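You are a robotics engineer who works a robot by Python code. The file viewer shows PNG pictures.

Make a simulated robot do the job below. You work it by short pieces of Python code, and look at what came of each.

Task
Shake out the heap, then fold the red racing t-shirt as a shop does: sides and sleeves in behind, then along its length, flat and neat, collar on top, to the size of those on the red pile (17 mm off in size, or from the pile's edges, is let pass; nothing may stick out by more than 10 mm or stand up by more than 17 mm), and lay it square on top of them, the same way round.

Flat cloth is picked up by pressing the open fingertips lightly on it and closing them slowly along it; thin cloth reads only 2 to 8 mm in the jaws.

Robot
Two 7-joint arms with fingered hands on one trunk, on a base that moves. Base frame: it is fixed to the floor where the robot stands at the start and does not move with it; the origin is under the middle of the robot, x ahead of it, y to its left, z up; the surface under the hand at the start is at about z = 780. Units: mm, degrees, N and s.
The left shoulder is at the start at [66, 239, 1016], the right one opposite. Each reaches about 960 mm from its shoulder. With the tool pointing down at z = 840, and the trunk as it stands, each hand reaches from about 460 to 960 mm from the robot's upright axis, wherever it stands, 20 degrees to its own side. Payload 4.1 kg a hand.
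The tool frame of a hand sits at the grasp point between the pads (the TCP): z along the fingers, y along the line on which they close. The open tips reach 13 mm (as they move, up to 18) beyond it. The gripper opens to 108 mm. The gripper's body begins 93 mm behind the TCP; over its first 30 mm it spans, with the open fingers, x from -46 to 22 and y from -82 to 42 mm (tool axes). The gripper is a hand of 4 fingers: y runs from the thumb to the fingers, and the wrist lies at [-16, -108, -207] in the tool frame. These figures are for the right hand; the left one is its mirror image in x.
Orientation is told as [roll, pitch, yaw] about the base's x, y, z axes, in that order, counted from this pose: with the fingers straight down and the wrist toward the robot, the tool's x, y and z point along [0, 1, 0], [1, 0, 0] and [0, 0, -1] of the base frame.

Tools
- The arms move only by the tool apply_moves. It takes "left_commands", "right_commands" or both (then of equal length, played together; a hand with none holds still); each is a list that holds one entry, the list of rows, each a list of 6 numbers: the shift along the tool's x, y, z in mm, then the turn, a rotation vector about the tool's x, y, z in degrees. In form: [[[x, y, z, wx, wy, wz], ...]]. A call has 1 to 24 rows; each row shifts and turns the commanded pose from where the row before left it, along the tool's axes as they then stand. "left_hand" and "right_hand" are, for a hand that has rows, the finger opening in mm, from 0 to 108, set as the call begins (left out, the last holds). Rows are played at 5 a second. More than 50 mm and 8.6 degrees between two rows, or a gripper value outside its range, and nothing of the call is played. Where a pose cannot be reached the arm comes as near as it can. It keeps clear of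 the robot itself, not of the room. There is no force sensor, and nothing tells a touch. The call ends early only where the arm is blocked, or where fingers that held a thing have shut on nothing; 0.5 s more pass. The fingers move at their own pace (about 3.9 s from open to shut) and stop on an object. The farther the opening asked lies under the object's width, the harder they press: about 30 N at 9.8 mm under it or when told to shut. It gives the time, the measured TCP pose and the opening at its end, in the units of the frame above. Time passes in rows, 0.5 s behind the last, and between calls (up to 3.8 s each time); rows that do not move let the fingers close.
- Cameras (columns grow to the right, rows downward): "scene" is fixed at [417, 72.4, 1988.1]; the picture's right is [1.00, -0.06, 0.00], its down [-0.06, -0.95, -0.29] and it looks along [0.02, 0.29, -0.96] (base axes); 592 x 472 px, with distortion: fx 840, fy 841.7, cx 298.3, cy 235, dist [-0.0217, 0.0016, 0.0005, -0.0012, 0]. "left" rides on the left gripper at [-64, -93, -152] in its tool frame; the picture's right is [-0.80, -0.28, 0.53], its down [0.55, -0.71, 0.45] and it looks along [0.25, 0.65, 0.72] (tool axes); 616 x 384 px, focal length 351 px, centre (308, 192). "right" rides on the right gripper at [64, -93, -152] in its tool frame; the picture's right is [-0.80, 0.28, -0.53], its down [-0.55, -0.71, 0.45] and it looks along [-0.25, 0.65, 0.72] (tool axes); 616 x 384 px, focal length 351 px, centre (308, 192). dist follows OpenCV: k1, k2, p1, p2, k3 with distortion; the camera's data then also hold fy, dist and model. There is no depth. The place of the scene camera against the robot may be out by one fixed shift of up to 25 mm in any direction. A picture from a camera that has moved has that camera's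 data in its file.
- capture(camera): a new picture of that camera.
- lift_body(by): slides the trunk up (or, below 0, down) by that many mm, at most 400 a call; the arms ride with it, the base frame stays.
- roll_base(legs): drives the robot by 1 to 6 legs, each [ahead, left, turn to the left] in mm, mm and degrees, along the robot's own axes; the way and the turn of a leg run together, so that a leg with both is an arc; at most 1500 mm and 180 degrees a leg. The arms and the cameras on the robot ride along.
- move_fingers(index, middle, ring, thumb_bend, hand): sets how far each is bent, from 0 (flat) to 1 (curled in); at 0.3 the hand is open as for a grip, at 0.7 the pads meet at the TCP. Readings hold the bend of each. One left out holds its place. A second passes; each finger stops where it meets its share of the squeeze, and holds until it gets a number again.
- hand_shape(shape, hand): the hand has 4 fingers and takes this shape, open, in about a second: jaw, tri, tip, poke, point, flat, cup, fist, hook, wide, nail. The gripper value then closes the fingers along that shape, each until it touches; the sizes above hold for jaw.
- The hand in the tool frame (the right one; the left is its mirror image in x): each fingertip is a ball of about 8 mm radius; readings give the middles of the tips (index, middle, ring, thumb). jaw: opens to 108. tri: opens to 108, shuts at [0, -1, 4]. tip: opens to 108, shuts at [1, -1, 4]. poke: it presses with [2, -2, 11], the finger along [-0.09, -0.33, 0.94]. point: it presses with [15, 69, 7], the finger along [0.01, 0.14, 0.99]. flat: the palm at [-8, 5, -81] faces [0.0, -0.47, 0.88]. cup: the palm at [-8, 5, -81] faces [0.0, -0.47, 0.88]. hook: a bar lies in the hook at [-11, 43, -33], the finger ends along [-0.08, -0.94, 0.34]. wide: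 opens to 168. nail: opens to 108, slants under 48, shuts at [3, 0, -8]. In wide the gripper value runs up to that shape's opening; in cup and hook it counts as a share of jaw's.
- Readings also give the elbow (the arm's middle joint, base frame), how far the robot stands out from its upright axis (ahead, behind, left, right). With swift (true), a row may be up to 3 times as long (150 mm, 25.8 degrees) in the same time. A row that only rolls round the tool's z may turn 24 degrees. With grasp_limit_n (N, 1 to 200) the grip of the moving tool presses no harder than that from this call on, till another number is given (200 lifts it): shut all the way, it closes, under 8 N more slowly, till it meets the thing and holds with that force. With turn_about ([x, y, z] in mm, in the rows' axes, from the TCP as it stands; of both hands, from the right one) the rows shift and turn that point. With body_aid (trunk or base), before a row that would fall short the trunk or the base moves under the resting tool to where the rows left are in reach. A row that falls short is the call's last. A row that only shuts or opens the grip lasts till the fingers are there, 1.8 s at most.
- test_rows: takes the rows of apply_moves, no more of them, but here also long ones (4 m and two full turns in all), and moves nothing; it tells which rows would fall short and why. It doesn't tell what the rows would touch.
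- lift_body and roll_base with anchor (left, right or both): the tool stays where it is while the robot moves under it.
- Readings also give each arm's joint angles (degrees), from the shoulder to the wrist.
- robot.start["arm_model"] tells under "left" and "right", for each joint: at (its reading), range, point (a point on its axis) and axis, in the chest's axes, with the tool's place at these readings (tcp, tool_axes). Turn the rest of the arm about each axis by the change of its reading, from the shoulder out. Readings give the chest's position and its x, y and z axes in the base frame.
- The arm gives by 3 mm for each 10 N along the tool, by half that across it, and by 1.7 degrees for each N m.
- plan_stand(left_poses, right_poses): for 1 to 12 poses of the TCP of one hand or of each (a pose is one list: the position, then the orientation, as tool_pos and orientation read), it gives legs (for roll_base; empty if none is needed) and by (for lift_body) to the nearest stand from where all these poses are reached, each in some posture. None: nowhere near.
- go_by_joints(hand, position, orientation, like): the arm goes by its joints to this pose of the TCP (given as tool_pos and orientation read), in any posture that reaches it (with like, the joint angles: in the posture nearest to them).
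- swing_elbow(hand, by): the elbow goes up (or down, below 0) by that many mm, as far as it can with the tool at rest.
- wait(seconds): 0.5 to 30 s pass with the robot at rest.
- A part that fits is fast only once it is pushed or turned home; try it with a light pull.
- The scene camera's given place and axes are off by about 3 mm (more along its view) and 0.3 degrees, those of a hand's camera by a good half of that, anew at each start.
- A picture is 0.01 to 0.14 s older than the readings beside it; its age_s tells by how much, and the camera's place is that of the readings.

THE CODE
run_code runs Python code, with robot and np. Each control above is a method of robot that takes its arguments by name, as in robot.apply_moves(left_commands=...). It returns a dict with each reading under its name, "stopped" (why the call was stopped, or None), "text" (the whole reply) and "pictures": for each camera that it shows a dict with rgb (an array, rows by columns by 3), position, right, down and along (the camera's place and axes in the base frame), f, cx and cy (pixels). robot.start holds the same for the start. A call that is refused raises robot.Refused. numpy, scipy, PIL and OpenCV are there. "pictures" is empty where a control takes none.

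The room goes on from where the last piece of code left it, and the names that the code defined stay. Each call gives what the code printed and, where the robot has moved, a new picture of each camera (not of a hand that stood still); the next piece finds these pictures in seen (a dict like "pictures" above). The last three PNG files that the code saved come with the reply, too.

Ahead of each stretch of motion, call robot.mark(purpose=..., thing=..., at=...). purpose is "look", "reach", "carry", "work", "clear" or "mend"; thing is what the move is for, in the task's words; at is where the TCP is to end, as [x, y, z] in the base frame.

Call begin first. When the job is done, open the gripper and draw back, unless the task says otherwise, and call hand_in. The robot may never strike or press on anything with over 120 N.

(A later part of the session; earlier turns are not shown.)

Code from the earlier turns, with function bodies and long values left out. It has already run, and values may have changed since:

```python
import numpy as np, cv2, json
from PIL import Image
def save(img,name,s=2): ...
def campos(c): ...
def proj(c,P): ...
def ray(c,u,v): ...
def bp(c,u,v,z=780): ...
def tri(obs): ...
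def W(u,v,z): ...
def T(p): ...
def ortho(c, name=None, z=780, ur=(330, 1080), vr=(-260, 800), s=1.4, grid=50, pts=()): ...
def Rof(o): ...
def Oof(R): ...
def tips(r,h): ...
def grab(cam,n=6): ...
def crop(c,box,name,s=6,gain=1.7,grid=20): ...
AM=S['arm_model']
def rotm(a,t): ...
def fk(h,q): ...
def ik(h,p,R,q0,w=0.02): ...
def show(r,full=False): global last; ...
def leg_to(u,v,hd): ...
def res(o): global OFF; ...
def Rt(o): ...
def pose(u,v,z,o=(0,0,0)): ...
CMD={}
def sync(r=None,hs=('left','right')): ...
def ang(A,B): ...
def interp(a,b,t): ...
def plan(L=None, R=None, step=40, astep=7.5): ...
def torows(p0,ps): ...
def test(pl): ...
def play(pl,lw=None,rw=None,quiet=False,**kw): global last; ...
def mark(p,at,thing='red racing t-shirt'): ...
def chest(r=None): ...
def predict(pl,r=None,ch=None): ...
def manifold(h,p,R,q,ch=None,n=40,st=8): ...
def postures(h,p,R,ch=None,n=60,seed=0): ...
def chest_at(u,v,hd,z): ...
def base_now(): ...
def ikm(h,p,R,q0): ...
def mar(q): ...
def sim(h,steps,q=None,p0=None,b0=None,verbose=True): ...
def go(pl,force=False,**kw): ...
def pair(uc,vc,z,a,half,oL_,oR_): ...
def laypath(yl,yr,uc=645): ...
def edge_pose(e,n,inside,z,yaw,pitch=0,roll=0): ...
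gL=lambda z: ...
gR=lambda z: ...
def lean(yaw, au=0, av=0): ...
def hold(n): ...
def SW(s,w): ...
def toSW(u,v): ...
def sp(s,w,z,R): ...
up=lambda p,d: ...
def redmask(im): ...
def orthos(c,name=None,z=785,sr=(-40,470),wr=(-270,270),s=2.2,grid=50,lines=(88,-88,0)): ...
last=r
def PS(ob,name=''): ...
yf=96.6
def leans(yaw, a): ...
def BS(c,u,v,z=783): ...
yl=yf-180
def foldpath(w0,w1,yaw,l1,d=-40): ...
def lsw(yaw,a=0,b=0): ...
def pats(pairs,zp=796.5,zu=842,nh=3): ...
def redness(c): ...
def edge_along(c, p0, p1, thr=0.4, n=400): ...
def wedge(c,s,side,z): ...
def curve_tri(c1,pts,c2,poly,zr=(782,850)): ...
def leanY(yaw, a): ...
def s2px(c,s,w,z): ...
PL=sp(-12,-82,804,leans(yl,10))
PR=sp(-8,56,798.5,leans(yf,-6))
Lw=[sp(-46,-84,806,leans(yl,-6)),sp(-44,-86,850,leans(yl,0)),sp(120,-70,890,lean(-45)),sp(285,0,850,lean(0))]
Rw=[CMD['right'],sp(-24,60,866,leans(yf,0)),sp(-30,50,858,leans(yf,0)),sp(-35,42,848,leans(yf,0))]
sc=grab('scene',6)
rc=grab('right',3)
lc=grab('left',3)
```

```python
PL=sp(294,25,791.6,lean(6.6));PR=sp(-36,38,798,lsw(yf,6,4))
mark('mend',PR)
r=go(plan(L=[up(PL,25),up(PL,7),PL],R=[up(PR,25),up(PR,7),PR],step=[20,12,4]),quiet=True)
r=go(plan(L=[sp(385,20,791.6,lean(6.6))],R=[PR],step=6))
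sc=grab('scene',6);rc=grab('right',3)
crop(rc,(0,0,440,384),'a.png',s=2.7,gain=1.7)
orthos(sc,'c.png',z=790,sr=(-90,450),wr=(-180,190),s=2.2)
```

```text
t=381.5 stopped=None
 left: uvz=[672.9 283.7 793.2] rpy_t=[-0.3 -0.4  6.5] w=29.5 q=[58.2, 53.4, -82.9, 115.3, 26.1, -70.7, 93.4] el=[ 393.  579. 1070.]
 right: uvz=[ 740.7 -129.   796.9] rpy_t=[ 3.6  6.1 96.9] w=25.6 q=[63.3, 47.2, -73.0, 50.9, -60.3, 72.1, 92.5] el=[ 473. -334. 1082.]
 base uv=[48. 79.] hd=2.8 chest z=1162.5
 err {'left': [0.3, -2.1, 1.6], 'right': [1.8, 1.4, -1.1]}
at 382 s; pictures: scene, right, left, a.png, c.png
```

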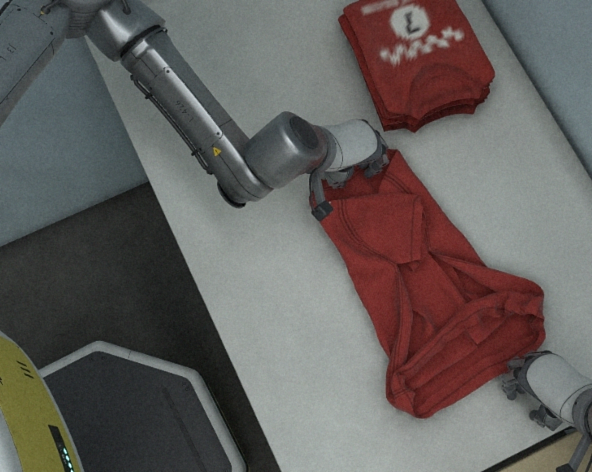

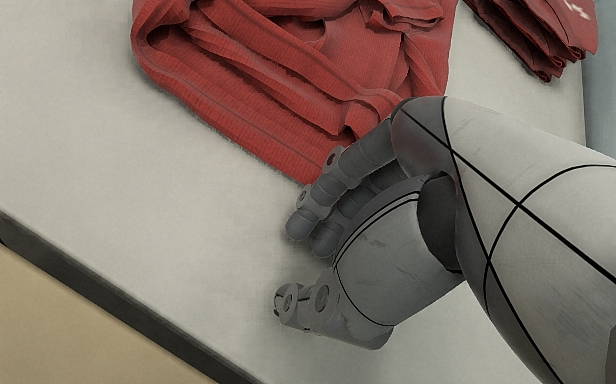

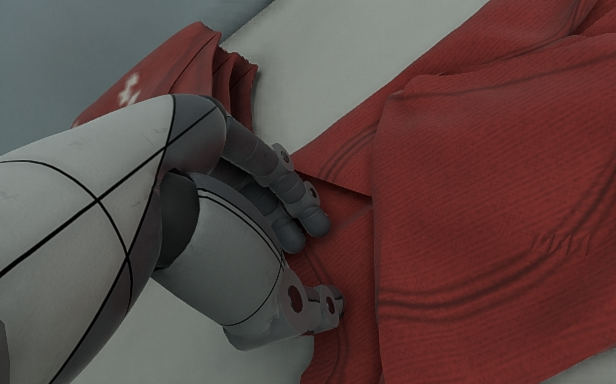

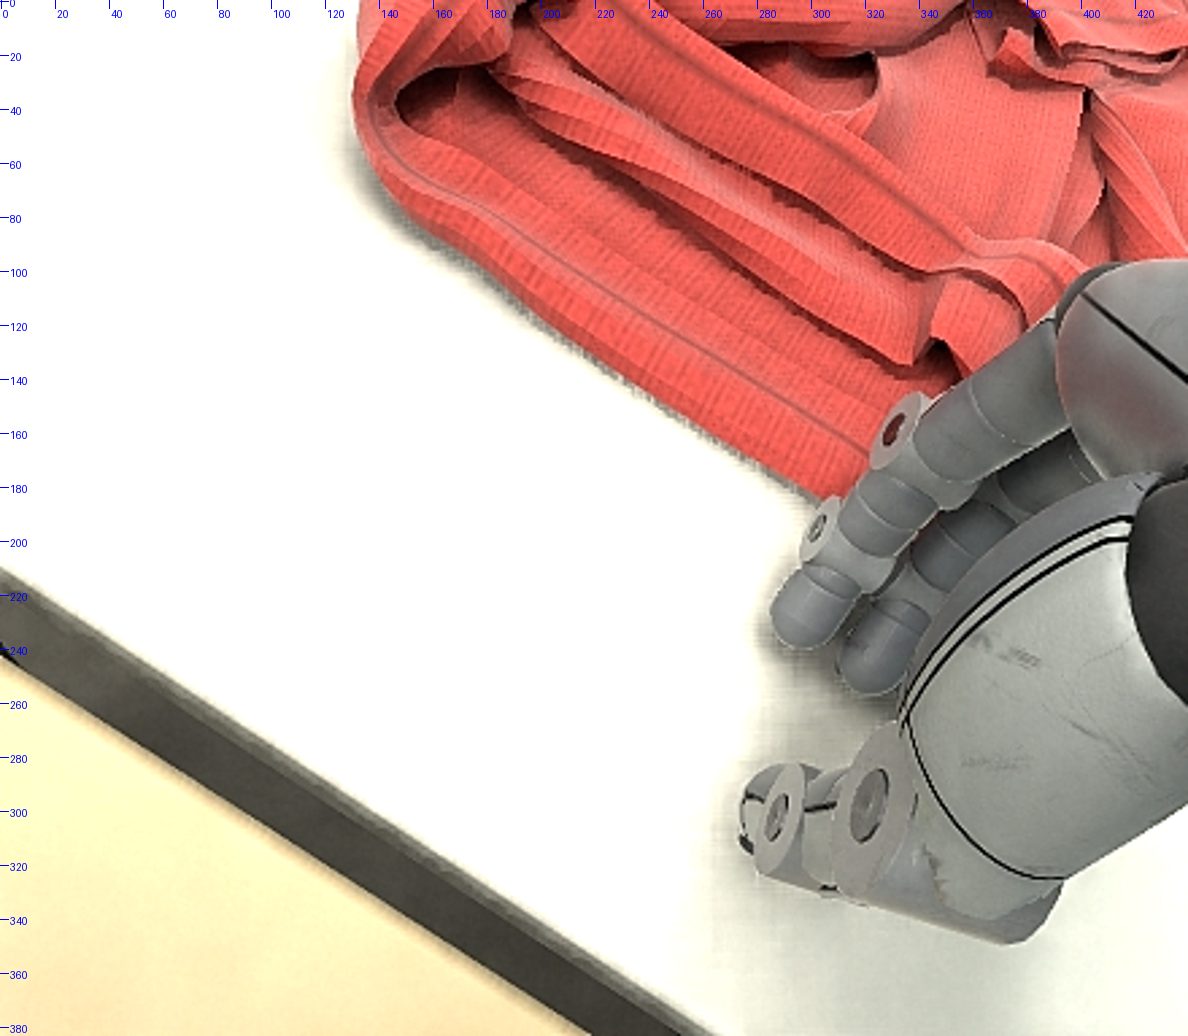

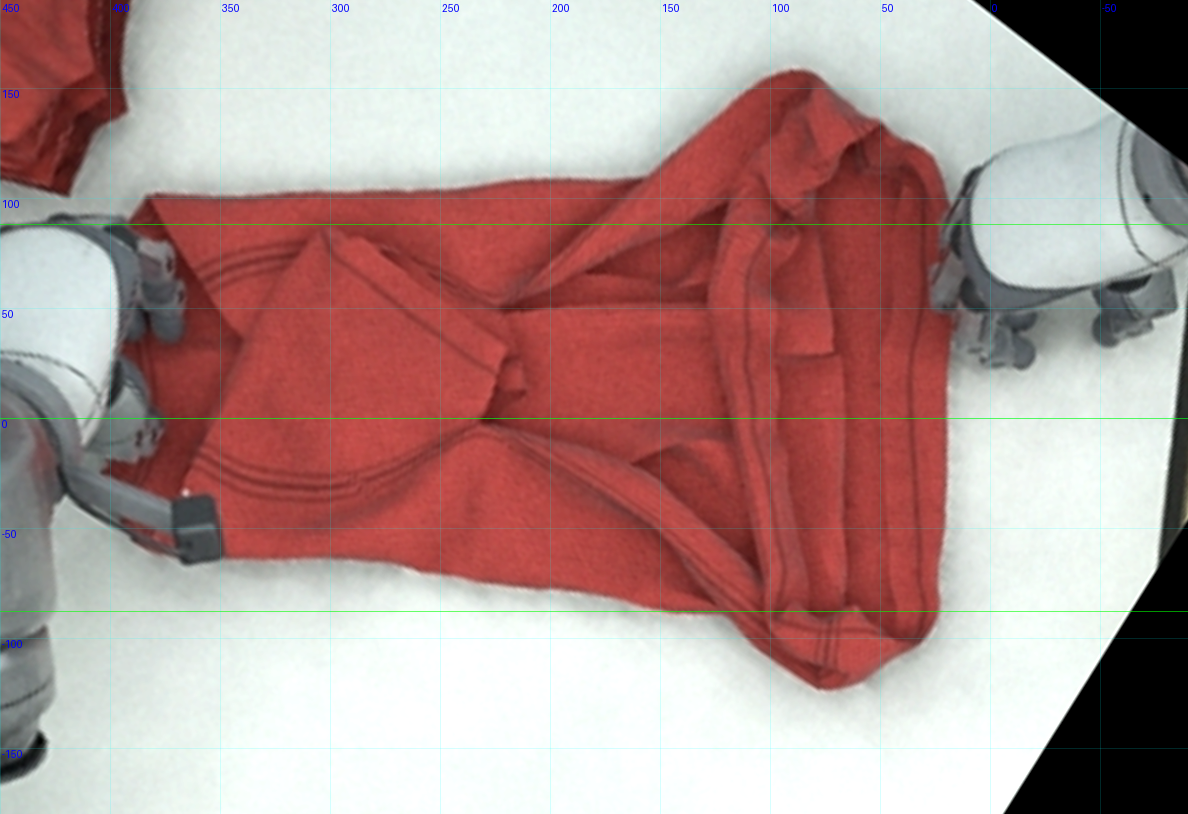

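```python
def spread(sl,wl,sr,wr,zl=792.0,zr=791.8):
    A=sp(sl,wl,zl,lsw(yl,0,2));B=sp(sr,wr,zr,lsw(yf,-1,2))
    go(plan(L=[up(A,8),A],R=[up(B,8),B],step=[14,4]),quiet=True)
    A2=sp(sl-44,wl,zl,lsw(yl,1,2));B2=sp(sr-44,wr,zr+.3,lsw(yf,-2.5,2))
    go(plan(L=[A2,up(A2,12),up(A2,45)],R=[B2,up(B2,12),up(B2,45)],step=[2.95,12,18]),lw=80,rw=80)
Lw=[sp(383,18,830,lean(6.6)),sp(250,-40,880,lean(-30)),sp(90,-68,860,lean(-75)),sp(46,-68,830,lsw(yl,0,2))]
Rw=[sp(-34,38,825,lsw(yf,4,3)),sp(0,38,845,lsw(yf,2,2)),sp(35,38,845,lsw(yf,0,2)),sp(48,38,830,lsw(yf,-1,2))]
mark('mend',sp(4,38,792,leans(yf,0)))
go(plan(L=Lw,R=Rw,step=[20,38,38,25]),lw=0,rw=0,quiet=True)
spread(46,-68,48,38)
sc=grab('scene',4);rc=grab('right',2);lc=grab('left',2)
crop(rc,(0,0,440,384),'a.png',s=2.7,gain=1.7)
crop(lc,(100,130,520,384),'b.png',s=2.8,gain=2.1)
```

```text
t=392.2 stopped=None
 left: uvz=[ 629.  -105.8  837. ] rpy_t=[ -2.1  -0.8 -83.4] w=77.4 q=[86.5, 16.5, -90.7, 87.3, 88.1, -34.0, 1.5] el=[ 511.  312. 1150.]
 right: uvz=[735.4 -89.6 835. ] rpy_t=[ 1.7 -2.1 96.7] w=79.6 q=[62.2, 48.7, -68.6, 57.0, -56.1, 70.4, 94.0] el=[ 468. -343. 1084.]
 base uv=[48. 79.] hd=2.8 chest z=1163.2
 err {'left': [-0.3, -1.0, 0.0], 'right': [1.1, 1.1, -2.1]}
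at 392 s; pictures: scene, right, left, a.png, b.png
```

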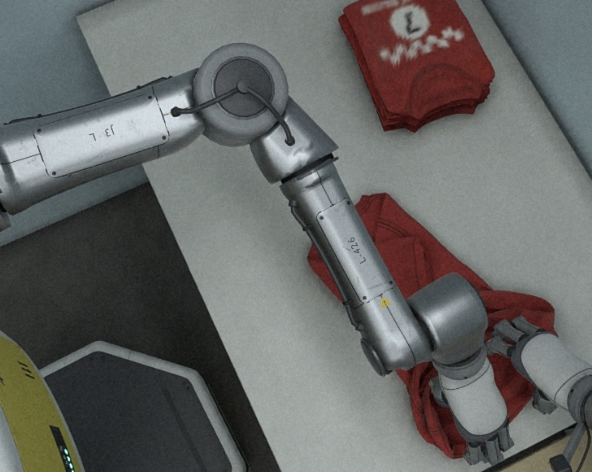

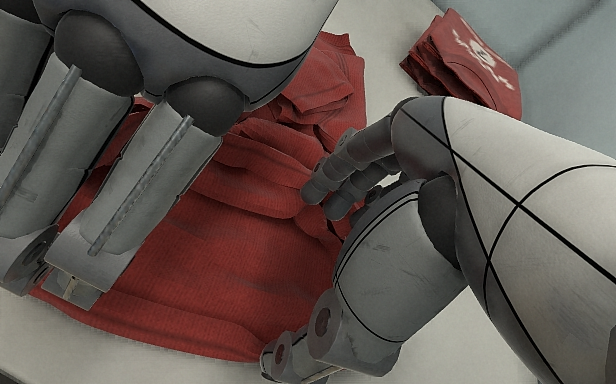

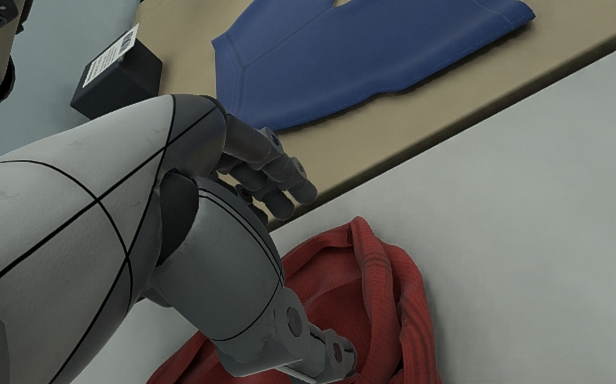

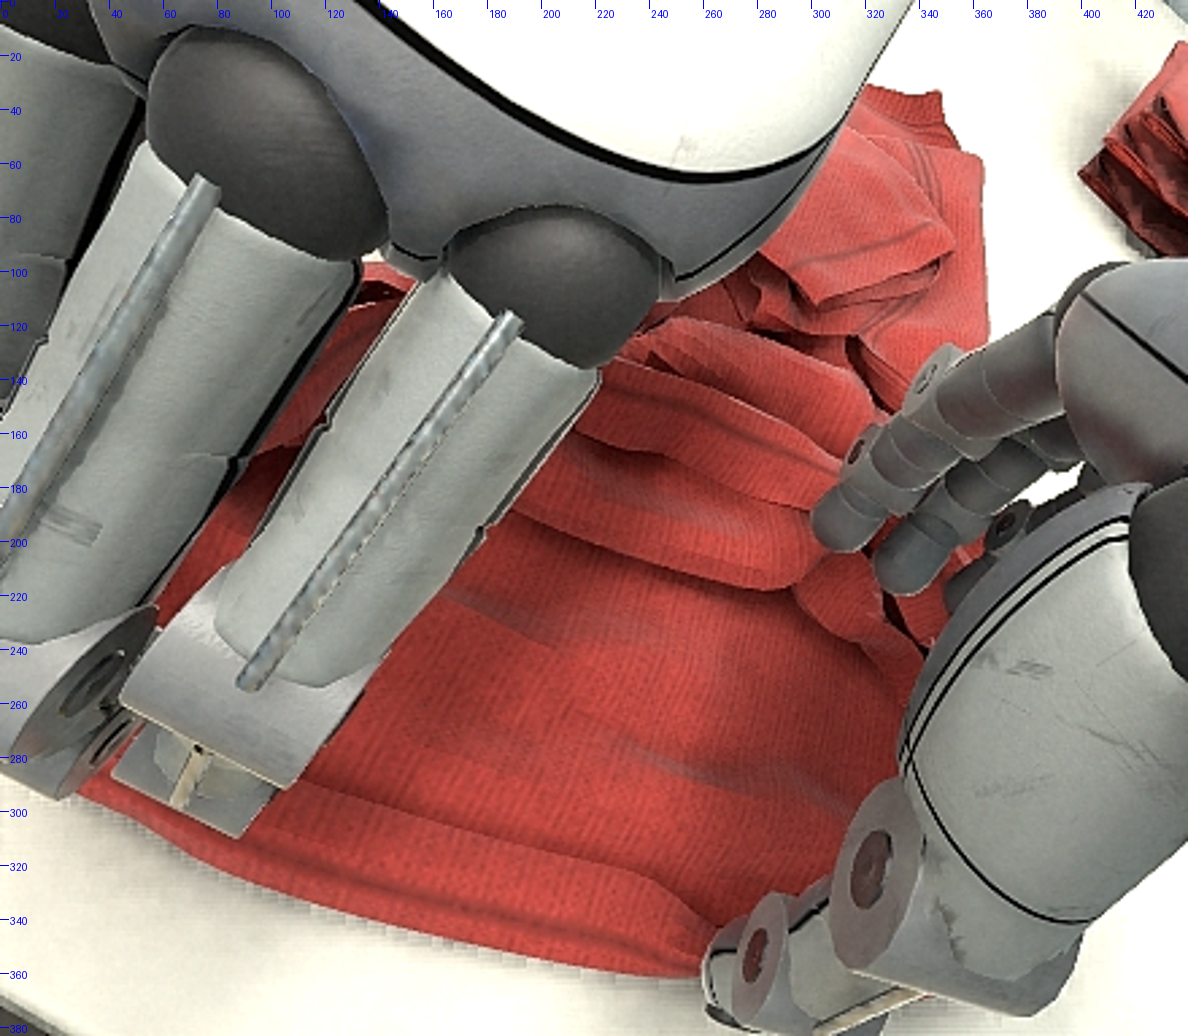

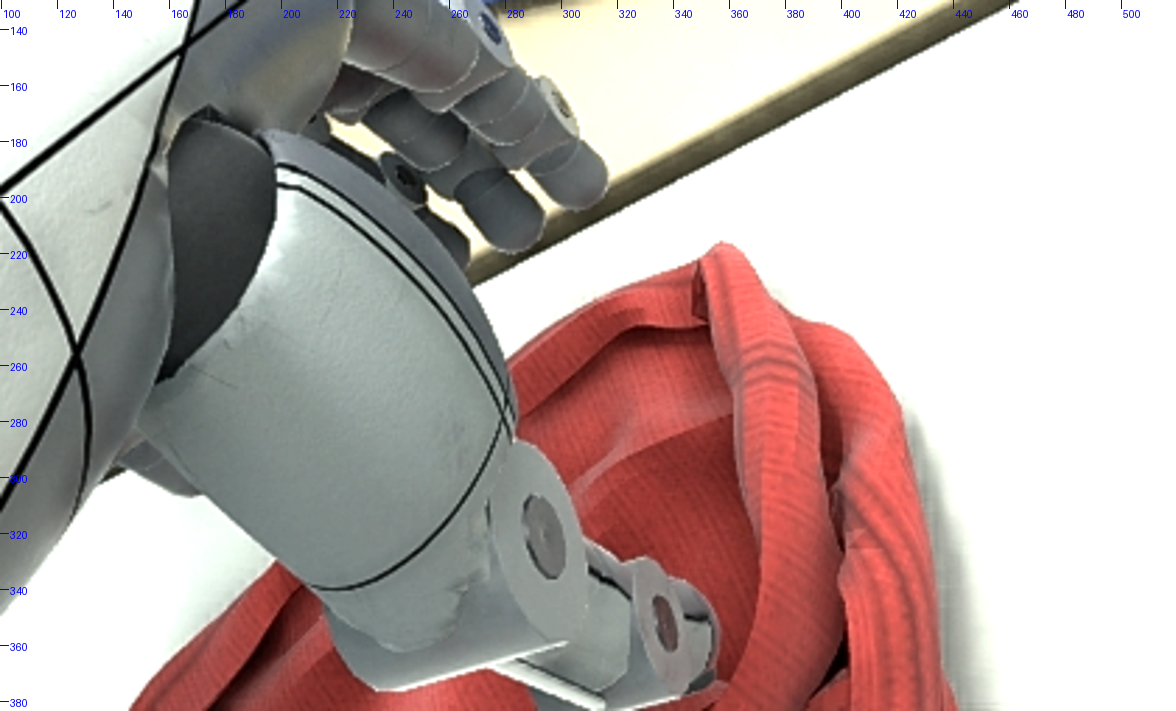

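```python
print(last['text'])
def tp(u,v,z,R): return pose(u,v,z,R)
for b in [(40,70,15),(45,60,22),(30,40,28)]:
    print('base',b)
    B=lambda z:(*b,z)
    sim('right',[(tp(660,170,850,lean(100)),B(1163)),(tp(660,170,800,lean(100)),None),(tp(800,80,1000,lean(90,-12)),B(1260)),(tp(880,20,1240,lean(80,-35)),B(1400)),(tp(885,-90,1190,lean(80,-35)),None),(tp(880,60,1000,lean(80,-30)),B(1300)),(tp(870,225,805,lean(80,-28)),B(1163))])
    sim('left',[(tp(730,200,850,lean(-40)),None),(tp(730,200,800,lean(-40)),None),(tp(520,170,930,lean(-40)),B(1163)),(tp(470,60,1000,lean(-45)),B(1260)),(tp(440,-30,1240,lean(-50)),B(1400)),(tp(445,-140,1190,lean(-50)),None),(tp(440,10,1000,lean(-50)),B(1300)),(tp(430,175,805,lean(-50)),B(1163))])
```

```text
clock: 392.2
left_tool_pos: [622.8, 137.5, 837.0]
left_orientation: [-2.1, -0.8, -61.4]
left_gripper_width: 77.4
left_shape: jaw
left_bend: [0.41, 0.4, 0.41, 0.42]
left_fingertips: [[-8.5, 47.4, 3.3], [9.9, 47.9, 3.7], [27.5, 47.9, -0.4], [5.1, -47.0, 3.2]]
left_joint angles: [86.5, 16.5, -90.7, 87.3, 88.1, -34.0, 1.5]
left_elbow: [357.0, 481.0, 1150.0]
right_tool_pos: [715.4, 192.4, 835.0]
right_orientation: [1.7, -2.1, 118.7]
right_gripper_width: 79.6
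right_shape: jaw
right_bend: [0.4, 0.4, 0.4, 0.4]
right_fingertips: [[8.9, 48.1, 4.7], [-9.3, 48.5, 3.6], [-27.1, 47.7, 0.1], [-5.2, -47.9, 3.2]]
right_joint angles: [62.2, 48.7, -68.6, 57.0, -56.1, 70.4, 94.0]
right_elbow: [563.0, -143.0, 1084.0]
left joints allow a turn about the tool's z of: [60.0, 0.0]
right joints allow a turn about the tool's z of: [50.0, -170.0]
trunk travel left (down, up): [-673.0, 267.0]
robot x, y, heading: [14.5, 91.2, 24.8]
stands out: [760.0, 290.0, 300.0, 520.0]
chest position: [20.3, 95.5, 1163.2]
chest axes: [[0.9067, 0.4217, -0.005], [-0.4217, 0.9067, 0.0016], [0.0052, 0.0007, 1.0]]
base (40, 70, 15)
  r [660. 170. 850.] q [ 67.  46. -74.  77. -69.  52. 126.] el [ 551. -230. 1099.] vmax -230 marg 46 err 0.0
  r [660. 170. 800.] q [ 63.  43. -75.  74. -69.  49. 123.] el [ 545. -223. 1070.] vmax -223 marg 49 err 0.0
  r [ 800.   80. 1000.] q [ 68.  53. -70.  66. -68.  51. 117.] el [ 544. -268. 1226.] vmax -233 marg 50 err 0.0
  r [ 880.   20. 1240.] q [ 70.  63. -66.  73. -78.  35. 120.] el [ 522. -322. 1408.] vmax -278 marg 52 err 0.0
  r [ 885.  -90. 1190.] q [ 56.  68. -58.  71. -66.  35.  99.] el [ 482. -375. 1366.] vmax -342 marg 58 err 0.0
  r [ 880.   60. 1000.] q [ 63.  51. -68.  63. -77.  29. 115.] el [ 535. -273. 1231.] vmax -273 marg 57 err 0.0
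  r [870. 225. 805.] q [ 68.  29. -74.  44. -81.  26. 121.] el [ 554. -124. 1063.] vmax -124 marg 42 err 0.0
  l [730. 200. 850.] q [ 75.  50. -89. 102.  58. -38.  41.] el [ 443.  533. 1151.] vmax 533 marg 42 err 0.0
  l [730. 200. 800.] q [ 70.  47. -90.  98.  53. -35.  42.] el [ 443.  526. 1116.] vmax 526 marg 46 err 0.0
  l [520. 170. 930.] q [ 79.  47. -85. 134.  47. -57.  61.] el [ 350.  579. 1170.] vmax 579 marg 10 err 0.0
  l [ 470.   60. 1000.] q [ 78.  30. -88. 133.  38. -66.  69.] el [ 407.  489. 1223.] vmax 553 marg 10 err 0.0
  l [ 440.  -30. 1240.] q [ 93.  20. -78. 131.  54. -70.  72.] el [ 442.  401. 1443.] vmax 477 marg 10 err 0.0
  l [ 445. -140. 1190.] q [ 93.   3. -82. 115.  49. -68.  74.] el [ 450.  290. 1409.] vmax 363 marg 18 err 0.0
  l [ 440.   10. 1000.] q [ 78.  22. -94. 130.  32. -64.  73.] el [ 424.  440. 1243.] vmax 440 marg 14 err 0.0
  l [430. 175. 805.] q [  67.   47. -102.  137.   20.  -50.   62.] el [ 322.  594. 1094.] vmax 594 marg 7 err 0.0
base (45, 60, 22)
  r [660. 170. 850.] q [ 63.  55. -73.  84. -70.  49. 131.] el [ 576. -240. 1108.] vmax -240 marg 41 err 0.0
  r [660. 170. 800.] q [ 60.  52. -74.  81. -71.  46. 127.] el [ 571. -233. 1079.] vmax -233 marg 45 err 0.0
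  r [ 800.   80. 1000.] q [ 64.  63. -68.  74. -68.  48. 121.] el [ 563. -284. 1236.] vmax -244 marg 46 err 0.0
  r [ 880.   20. 1240.] q [ 66.  74. -65.  80. -79.  33. 125.] el [ 536. -335. 1421.] vmax -293 marg 47 err 0.0
  r [ 885.  -90. 1190.] q [ 48.  79. -55.  78. -63.  31. 101.] el [ 493. -389. 1386.] vmax -356 marg 54 err 0.0
  r [ 880.   60. 1000.] q [ 59.  62. -69.  71. -79.  26. 122.] el [ 556. -290. 1248.] vmax -290 marg 50 err 0.0
  r [870. 225. 805.] q [ 66.  40. -76.  55. -89.  24. 135.] el [ 587. -145. 1079.] vmax -145 marg 37 err 0.0
  l [730. 200. 850.] q [ 75.  50. -89. 102.  58. -38.  41.] el [ 443.  533. 1151.] vmax 533 marg 42 err 0.0
  l [730. 200. 800.] q [ 70.  47. -90.  98.  53. -35.  42.] el [ 443.  526. 1116.] vmax 526 marg 46 err 0.0
  l [520. 170. 930.] q [ 82.  41. -86. 130.  50. -55.  56.] el [ 325.  570. 1173.] vmax 570 marg 14 err 0.0
  l [ 470.   60. 1000.] q [ 81.  25. -88. 130.  41. -63.  65.] el [ 378.  488. 1227.] vmax 546 marg 13 err 0.0
  l [ 440.  -30. 1240.] q [ 94.  15. -77. 129.  56. -67.  68.] el [ 413.  405. 1446.] vmax 477 marg 14 err 0.0
  l [ 445. -140. 1190.] q [ 95.  -2. -82. 112.  50. -66.  71.] el [ 425.  294. 1412.] vmax 367 marg 20 err 0.0
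  l [ 440.   10. 1000.] q [ 81.  17. -94. 127.  34. -61.  69.] el [ 395.  442. 1248.] vmax 442 marg 17 err 0.0
  l [430. 175. 805.] q [  71.   41. -102.  133.   25.  -47.   58.] el [ 295.  588. 1099.] vmax 588 marg 11 err 0.0
base (30, 40, 28)
  r [660. 170. 850.] q [ 61.  60. -72.  85. -69.  47. 131.] el [ 580. -240. 1114.] vmax -240 marg 41 err 0.0
  r [660. 170. 800.] q [ 57.  58. -72.  82. -69.  44. 127.] el [ 576. -234. 1085.] vmax -234 marg 45 err 0.0
  r [ 800.   80. 1000.] q [ 61.  69. -67.  75. -67.  47. 121.] el [ 566. -286. 1242.] vmax -244 marg 45 err 0.0
  r [ 880.   20. 1240.] q [ 62.  80. -64.  81. -78.  31. 126.] el [ 539. -337. 1430.] vmax -295 marg 46 err 0.0
  r [ 885.  -90. 1190.] q [ 42.  85. -53.  79. -58.  28.  99.] el [ 496. -392. 1400.] vmax -358 marg 54 err 0.0
  r [ 880.   60. 1000.] q [ 56.  68. -68.  72. -78.  24. 122.] el [ 561. -291. 1257.] vmax -291 marg 50 err 0.0
  r [870. 225. 805.] q [ 65.  46. -76.  55. -89.  23. 137.] el [ 591. -146. 1085.] vmax -146 marg 35 err 0.0
  l [730. 200. 850.] q [ 75.  50. -89. 102.  58. -38.  41.] el [ 443.  533. 1151.] vmax 533 marg 42 err 0.0
  l [730. 200. 800.] q [ 70.  47. -90.  98.  53. -35.  42.] el [ 443.  526. 1116.] vmax 526 marg 46 err 0.0
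  l [520. 170. 930.] q [ 85.  36. -86. 123.  55. -50.  49.] el [ 283.  549. 1182.] vmax 549 marg 21 err 0.0
  l [ 470.   60. 1000.] q [ 83.  22. -88. 125.  45. -57.  59.] el [ 330.  481. 1237.] vmax 530 marg 19 err 0.0
  l [ 440.  -30. 1240.] q [ 96.  14. -78. 125.  59. -62.  62.] el [ 365.  406. 1454.] vmax 471 marg 18 err 0.0
  l [ 445. -140. 1190.] q [ 97.  -4. -82. 109.  53. -61.  66.] el [ 385.  295. 1419.] vmax 369 marg 19 err 0.0
  l [ 440.   10. 1000.] q [ 83.  15. -94. 123.  38. -55.  63.] el [ 348.  440. 1257.] vmax 440 marg 21 err 0.0
  l [430. 175. 805.] q [  74.   37. -102.  128.   32.  -41.   51.] el [ 251.  571. 1110.] vmax 571 marg 16 err 0.0
at 392 s; pictures: none, as the robot has not moved
```

```python
import inspect
sc=grab('scene',4);cl=grab('left',2);cr=grab('right',2)
show(last)
```

```text
t=392.2 stopped=None
 left: uvz=[ 629.  -105.8  837. ] rpy_t=[ -2.1  -0.8 -83.4] w=77.4 q=[86.5, 16.5, -90.7, 87.3, 88.1, -34.0, 1.5] el=[ 511.  312. 1150.]
 right: uvz=[735.4 -89.6 835. ] rpy_t=[ 1.7 -2.1 96.7] w=79.6 q=[62.2, 48.7, -68.6, 57.0, -56.1, 70.4, 94.0] el=[ 468. -343. 1084.]
 base uv=[48. 79.] hd=2.8 chest z=1163.2
at 392 s; pictures: none, as the robot has not moved
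```

```python
Image.fromarray(sc['rgb']).resize((1184,944),Image.BICUBIC).save('a.png')
print(orthos(sc,'b.png'))
Image.fromarray(np.vstack([cl['rgb'],cr['rgb']])).resize((1232,1536),Image.BICUBIC).save('c.png')
```

```text
{10: (-110, 58), 40: (-103, 145), 70: (-91, 155), 100: (-90, 128), 130: (78, 96), 160: (74, 90), 190: (-19, 80), 220: (-16, 73), 250: (-105, 67), 280: (-109, 60), 310: (-108, 53), 340: (-4, 36), 400: (138, 270)}
at 392 s; pictures: a.png, b.png, c.png
```

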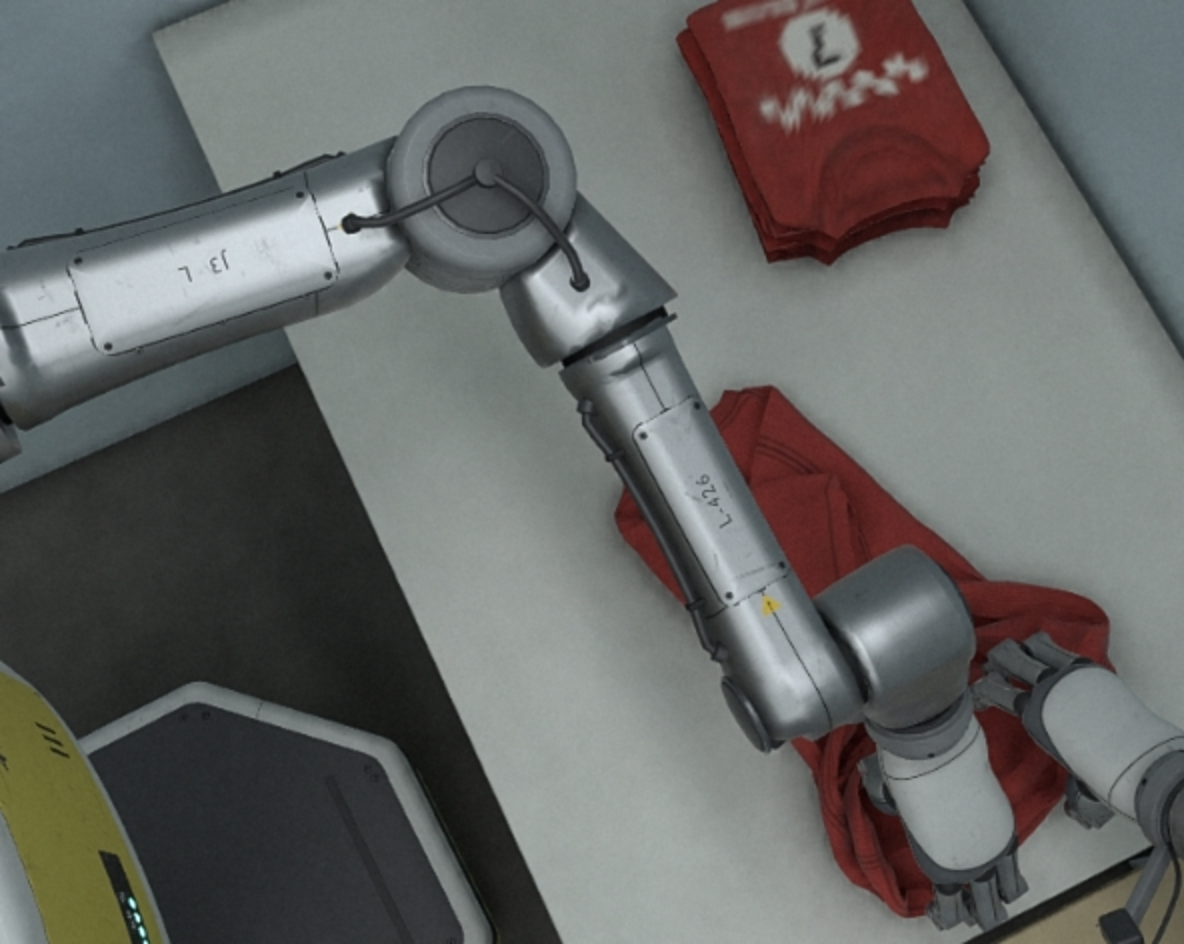

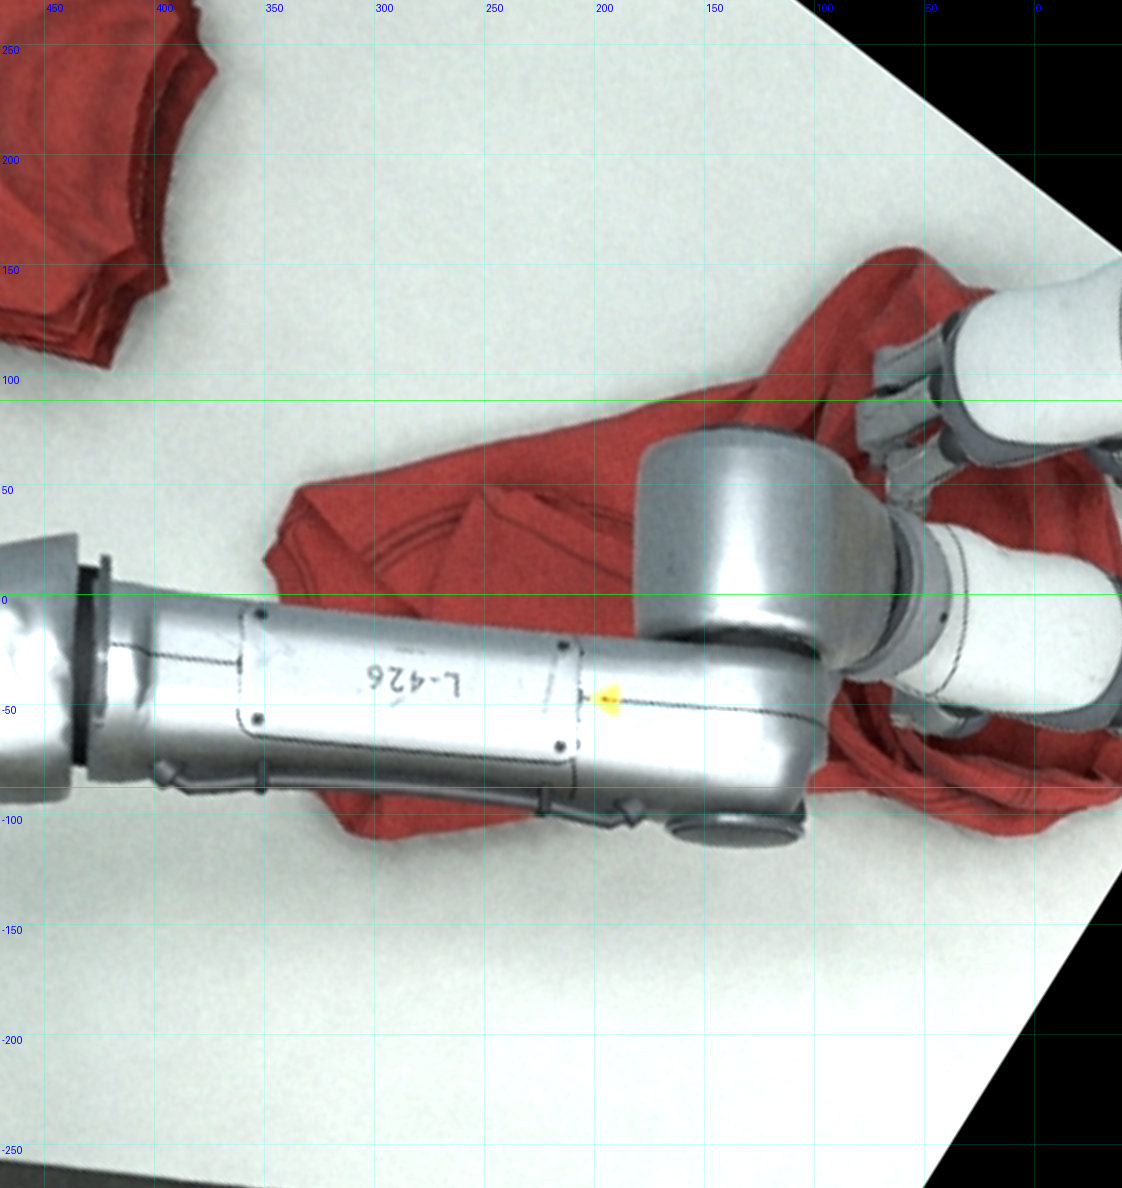

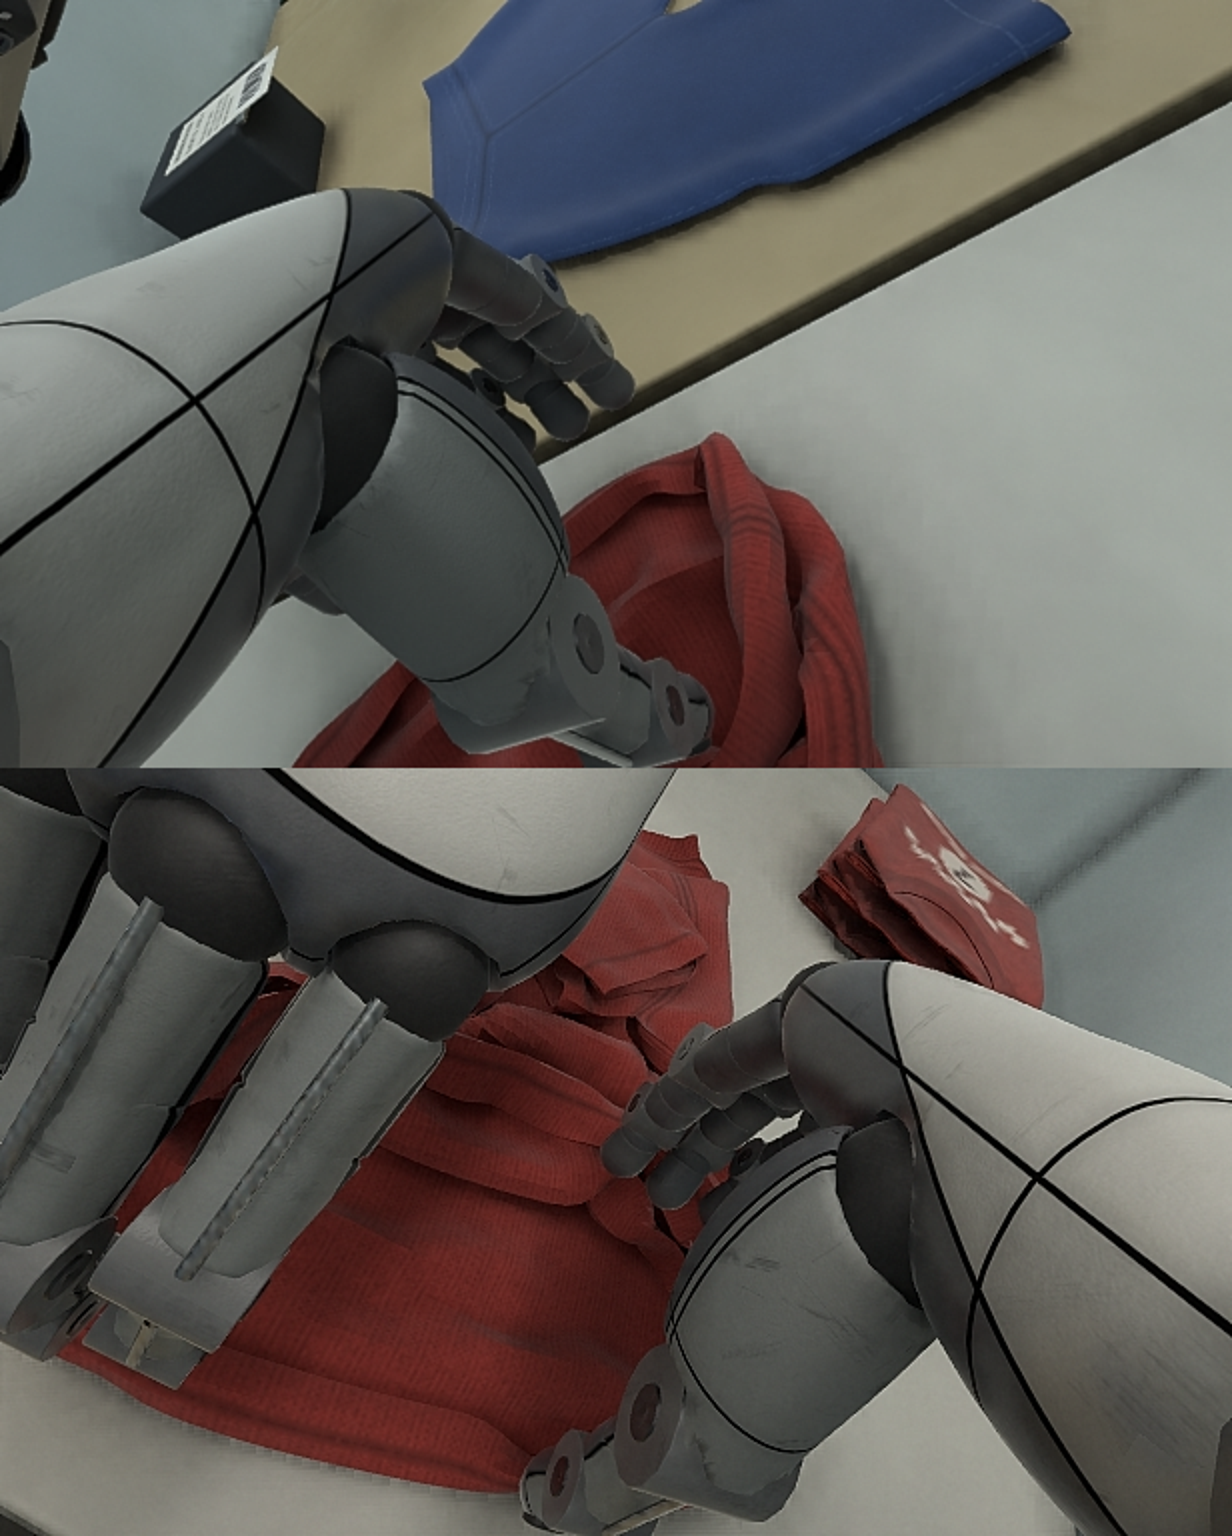

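```python
crop(sc,(330,180,500,350),'a.png',s=6,gain=1.9,grid=10)
crop(cr,(240,0,400,160),'b.png',s=6,gain=1.6,grid=10)
```

```text
at 392 s; pictures: a.png, b.png
```

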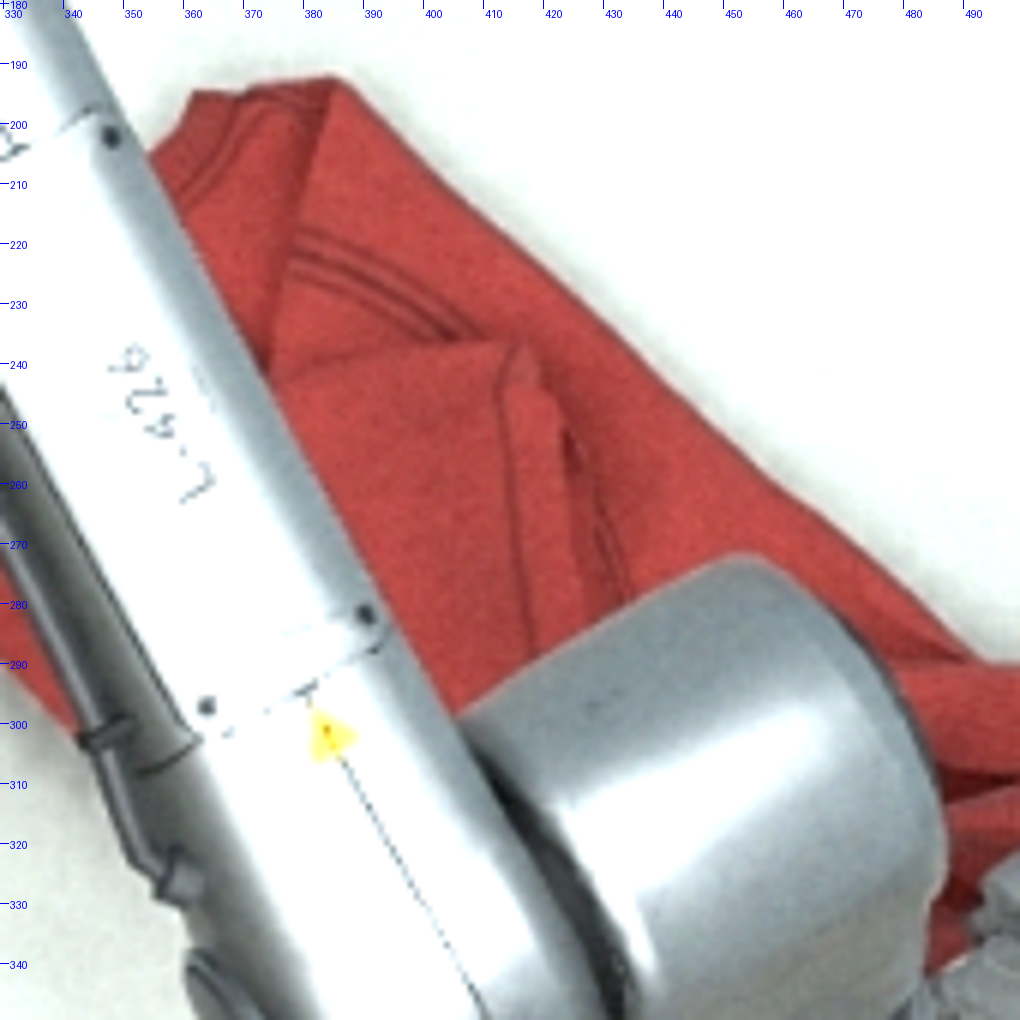

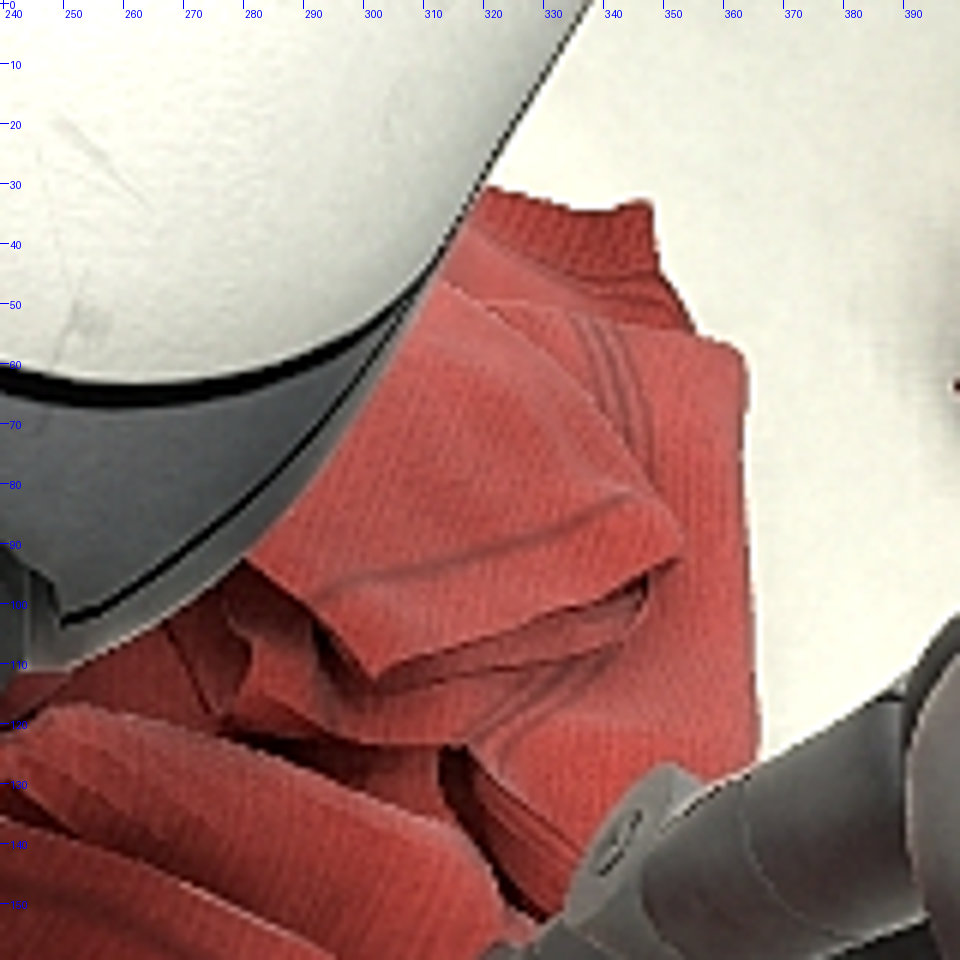

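```python
PS([(sc,418.5,236.5),(cr,353,91)],'cuff corner')
PS([(sc,414,237),(cr,345,81)],'stitch end')
PS([(sc,385,192),(cr,363,58)],'far shoulder fold')
PS([(sc,362,194.5),(cr,348,33)],'collar tip far')
print(curve_tri(sc,[(413.5,250),(415,265),(417,285)],cr,[(345,81),(320,90),(295,96)]))
print(curve_tri(sc,[(422,247),(424,262),(427,280)],cr,[(353,92),(325,104),(302,112)]))
print(curve_tri(sc,[(400,237),(385,241),(376,244)],cr,[(345,80),(335,64),(312,46)]))
```

```text
cuff corner [247.4  45.9] [714.2 152.1 800.1] [[-0.6, 0.4], [0.9, 0.4]]
stitch end [249.6  35.7] [703.8 153.  803.3] [[-2.3, 1.6], [3.6, 1.6]]
far shoulder fold [332.7  44. ] [702.4 236.5 797.1] [[-0.3, 0.2], [0.4, 0.2]]
collar tip far [346.1  11.3] [668.5 246.1 803.7] [[0.1, -0.0], [-0.1, -0.0]]
[([233.0, 27.0], 807.5, 0.2), ([213.0, 17.0], 805.0, 0.2), ([187.0, 3.0], 803.5, 0.0)]
[([231.0, 41.0], 805.0, 0.1), ([210.0, 31.0], 803.0, 0.1), ([186.0, 20.0], 802.5, 0.1)]
[([261.0, 23.0], 800.5, 0.1), ([268.0, 1.0], 801.0, 0.2), ([271.0, -13.0], 799.5, 0.1)]
at 392 s; pictures: none, as the robot has not moved
```

```python
A=sp(237,20,806,lean(-61))
print('left open')
q,res=sim('left',[(up(A,40),None),(A,None),(sp(233,0,870,lsw(-61,0,-5)),None),(sp(225,-100,915,lsw(-61,0,-15)),None),(sp(216,-190,870,lsw(-61,0,-25)),None),(sp(212,-232,815,lsw(-61,0,-30)),None),(sp(212,-232,860,lsw(-61,0,-20)),None),(sp(290,-165,793,lean(-70)),None)])
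print('right open')
B=sp(222,-65,802,lean(74))
q2,res=sim('right',[(sp(100,0,900,lean(85)),None),(up(B,40),None),(B,None),(sp(245,60,915,lsw(80,0,0)),None),(sp(270,190,815,lsw(85,0,0)),None),(sp(320,105,793,lean(85)),None)])
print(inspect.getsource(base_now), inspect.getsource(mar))
for h in ['left','right']: print(h,[ (j['range']) for j in robot.start['arm_model'][h]['joints']] if 'joints' in robot.start['arm_model'][h] else robot.start['arm_model'][h].keys())
```

```text
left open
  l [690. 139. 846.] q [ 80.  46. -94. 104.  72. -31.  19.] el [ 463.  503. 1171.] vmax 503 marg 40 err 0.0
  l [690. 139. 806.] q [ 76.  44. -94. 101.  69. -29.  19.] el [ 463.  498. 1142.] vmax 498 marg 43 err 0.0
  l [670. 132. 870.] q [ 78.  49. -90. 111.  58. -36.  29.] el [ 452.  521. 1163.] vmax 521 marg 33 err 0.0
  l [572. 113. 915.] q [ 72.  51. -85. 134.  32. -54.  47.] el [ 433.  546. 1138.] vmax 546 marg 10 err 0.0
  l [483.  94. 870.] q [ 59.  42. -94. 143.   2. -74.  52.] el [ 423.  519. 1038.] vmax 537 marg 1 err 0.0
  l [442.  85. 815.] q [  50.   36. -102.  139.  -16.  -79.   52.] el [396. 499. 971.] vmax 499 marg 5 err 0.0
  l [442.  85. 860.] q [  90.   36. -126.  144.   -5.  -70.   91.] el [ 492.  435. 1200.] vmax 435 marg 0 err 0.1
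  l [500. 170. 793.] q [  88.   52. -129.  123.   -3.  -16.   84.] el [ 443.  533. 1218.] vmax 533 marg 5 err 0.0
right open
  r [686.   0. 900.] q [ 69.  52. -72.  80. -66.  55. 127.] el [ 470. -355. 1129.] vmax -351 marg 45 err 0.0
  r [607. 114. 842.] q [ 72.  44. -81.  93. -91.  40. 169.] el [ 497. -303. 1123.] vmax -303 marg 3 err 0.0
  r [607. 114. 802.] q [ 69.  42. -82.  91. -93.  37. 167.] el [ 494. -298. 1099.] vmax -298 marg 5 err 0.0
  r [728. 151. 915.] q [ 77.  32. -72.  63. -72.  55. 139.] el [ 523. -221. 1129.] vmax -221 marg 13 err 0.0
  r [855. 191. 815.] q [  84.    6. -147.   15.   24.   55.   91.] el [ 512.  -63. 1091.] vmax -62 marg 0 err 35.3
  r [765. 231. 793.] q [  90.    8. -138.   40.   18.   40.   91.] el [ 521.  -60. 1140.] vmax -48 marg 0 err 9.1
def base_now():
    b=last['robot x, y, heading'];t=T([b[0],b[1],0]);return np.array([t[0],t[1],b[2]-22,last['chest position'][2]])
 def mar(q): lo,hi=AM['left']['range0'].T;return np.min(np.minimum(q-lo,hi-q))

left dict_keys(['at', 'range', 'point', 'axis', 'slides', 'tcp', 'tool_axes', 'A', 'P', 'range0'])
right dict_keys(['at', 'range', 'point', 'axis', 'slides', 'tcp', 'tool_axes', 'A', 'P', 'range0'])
at 392 s; pictures: none, as the robot has not moved
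```

```python
print(AM['left']['range0'].T, AM['right']['range0'].T)
import itertools,time
def Lseq(y=-61): return [sp(237,20,846,lean(y)),sp(237,20,806,lean(y)),sp(225,-100,915,lsw(y,0,-5)),sp(216,-190,870,lsw(y,0,-10)),sp(212,-232,815,lsw(y,0,-10)),sp(212,-232,860,lsw(y,0,-5)),sp(290,-165,793,lean(-70))]
def Rseq(y=80,l=-25): return [sp(100,0,900,lean(90)),sp(222,-65,842,lean(y)),sp(222,-65,802,lean(y)),sp(245,60,915,lsw(y,0,l/2)),sp(270,190,815,lsw(85,0,l)),sp(320,105,793,lsw(90,0,-5))]
t0=time.time()
for b in [(48,79,2.8),(48,79,15),(48,79,25),(48,130,15),(48,130,25),(80,100,15),(80,100,25),(80,140,15),(80,140,5),(30,120,25)]:
    bb=(*b,1163)
    _,r1=sim('left',[(p,bb) for p in Lseq()],verbose=False)
    _,r2=sim('right',[(p,bb) for p in Rseq()],verbose=False)
    r1=np.array(r1);r2=np.array(r2)
    print(b,'L err',r1[:,0].max().round(1),'vmax',r1[:,1].max().round(),'marg',r1[:,2].round(),'| R err',r2[:,0].round(0),'marg',r2[:,2].round())
print(time.time()-t0)
```

```text
[[ -66.  -23. -147.    2. -164. -115. -172.]
 [ 170.  147.  147.  144.  164.  115.  172.]] [[ -66.  -23. -147.    2. -164. -115. -172.]
 [ 170.  147.  147.  144.  164.  115.  172.]]
(48, 79, 2.8) L err 0.0 vmax 580.0 marg [40. 43. 14.  3.  4.  0.  4.] | R err [0. 0. 0. 0. 0. 0.] marg [48. 14. 17. 19. 30. 26.]
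(48, 79, 15) L err 0.0 vmax 578.0 marg [42. 49. 23. 11. 11.  7. 11.] | R err [0. 0. 0. 0. 0. 0.] marg [48.  7.  8. 10. 25. 49.]
(48, 79, 25) L err 0.0 vmax 564.0 marg [37. 35. 31. 18. 17. 14. 18.] | R err [0. 0. 0. 0. 0. 0.] marg [47.  2.  3.  5. 19. 44.]
(48, 130, 15) L err 0.0 vmax 590.0 marg [41. 44. 27. 15. 15. 12. 15.] | R err [0. 0. 0. 0. 0. 0.] marg [49. 14. 16. 17. 30. 52.]
(48, 130, 25) L err 0.0 vmax 578.0 marg [31. 29. 34. 22. 21. 18. 21.] | R err [0. 0. 0. 0. 0. 0.] marg [47. 13. 14. 15. 27. 47.]
(80, 100, 15) L err 0.0 vmax 593.0 marg [42. 49. 19.  8.  8.  5.  8.] | R err [0. 0. 0. 0. 0. 0.] marg [47.  2.  3.  5. 19. 44.]
(80, 100, 25) L err 0.0 vmax 581.0 marg [38. 36. 27. 14. 14. 11. 14.] | R err [0. 0. 0. 0. 0. 0.] marg [41.  0.  1.  3. 15. 37.]
(80, 140, 15) L err 0.0 vmax 600.0 marg [41. 45. 22. 11. 12.  9. 11.] | R err [0. 0. 0. 0. 0. 0.] marg [48.  9. 10. 12. 24. 46.]
(80, 140, 5) L err 0.0 vmax 606.0 marg [39. 42. 14.  5.  7.  3.  5.] | R err [0. 0. 0. 0. 0. 0.] marg [49. 13. 16. 17. 30. 50.]
(30, 120, 25) L err 0.0 vmax 569.0 marg [30. 27. 33. 24. 22. 20. 23.] | R err [0. 0. 0. 0. 0. 0.] marg [48. 15. 16. 17. 30. 50.]
2.447296619415283
at 392 s; pictures: none, as the robot has not moved
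```

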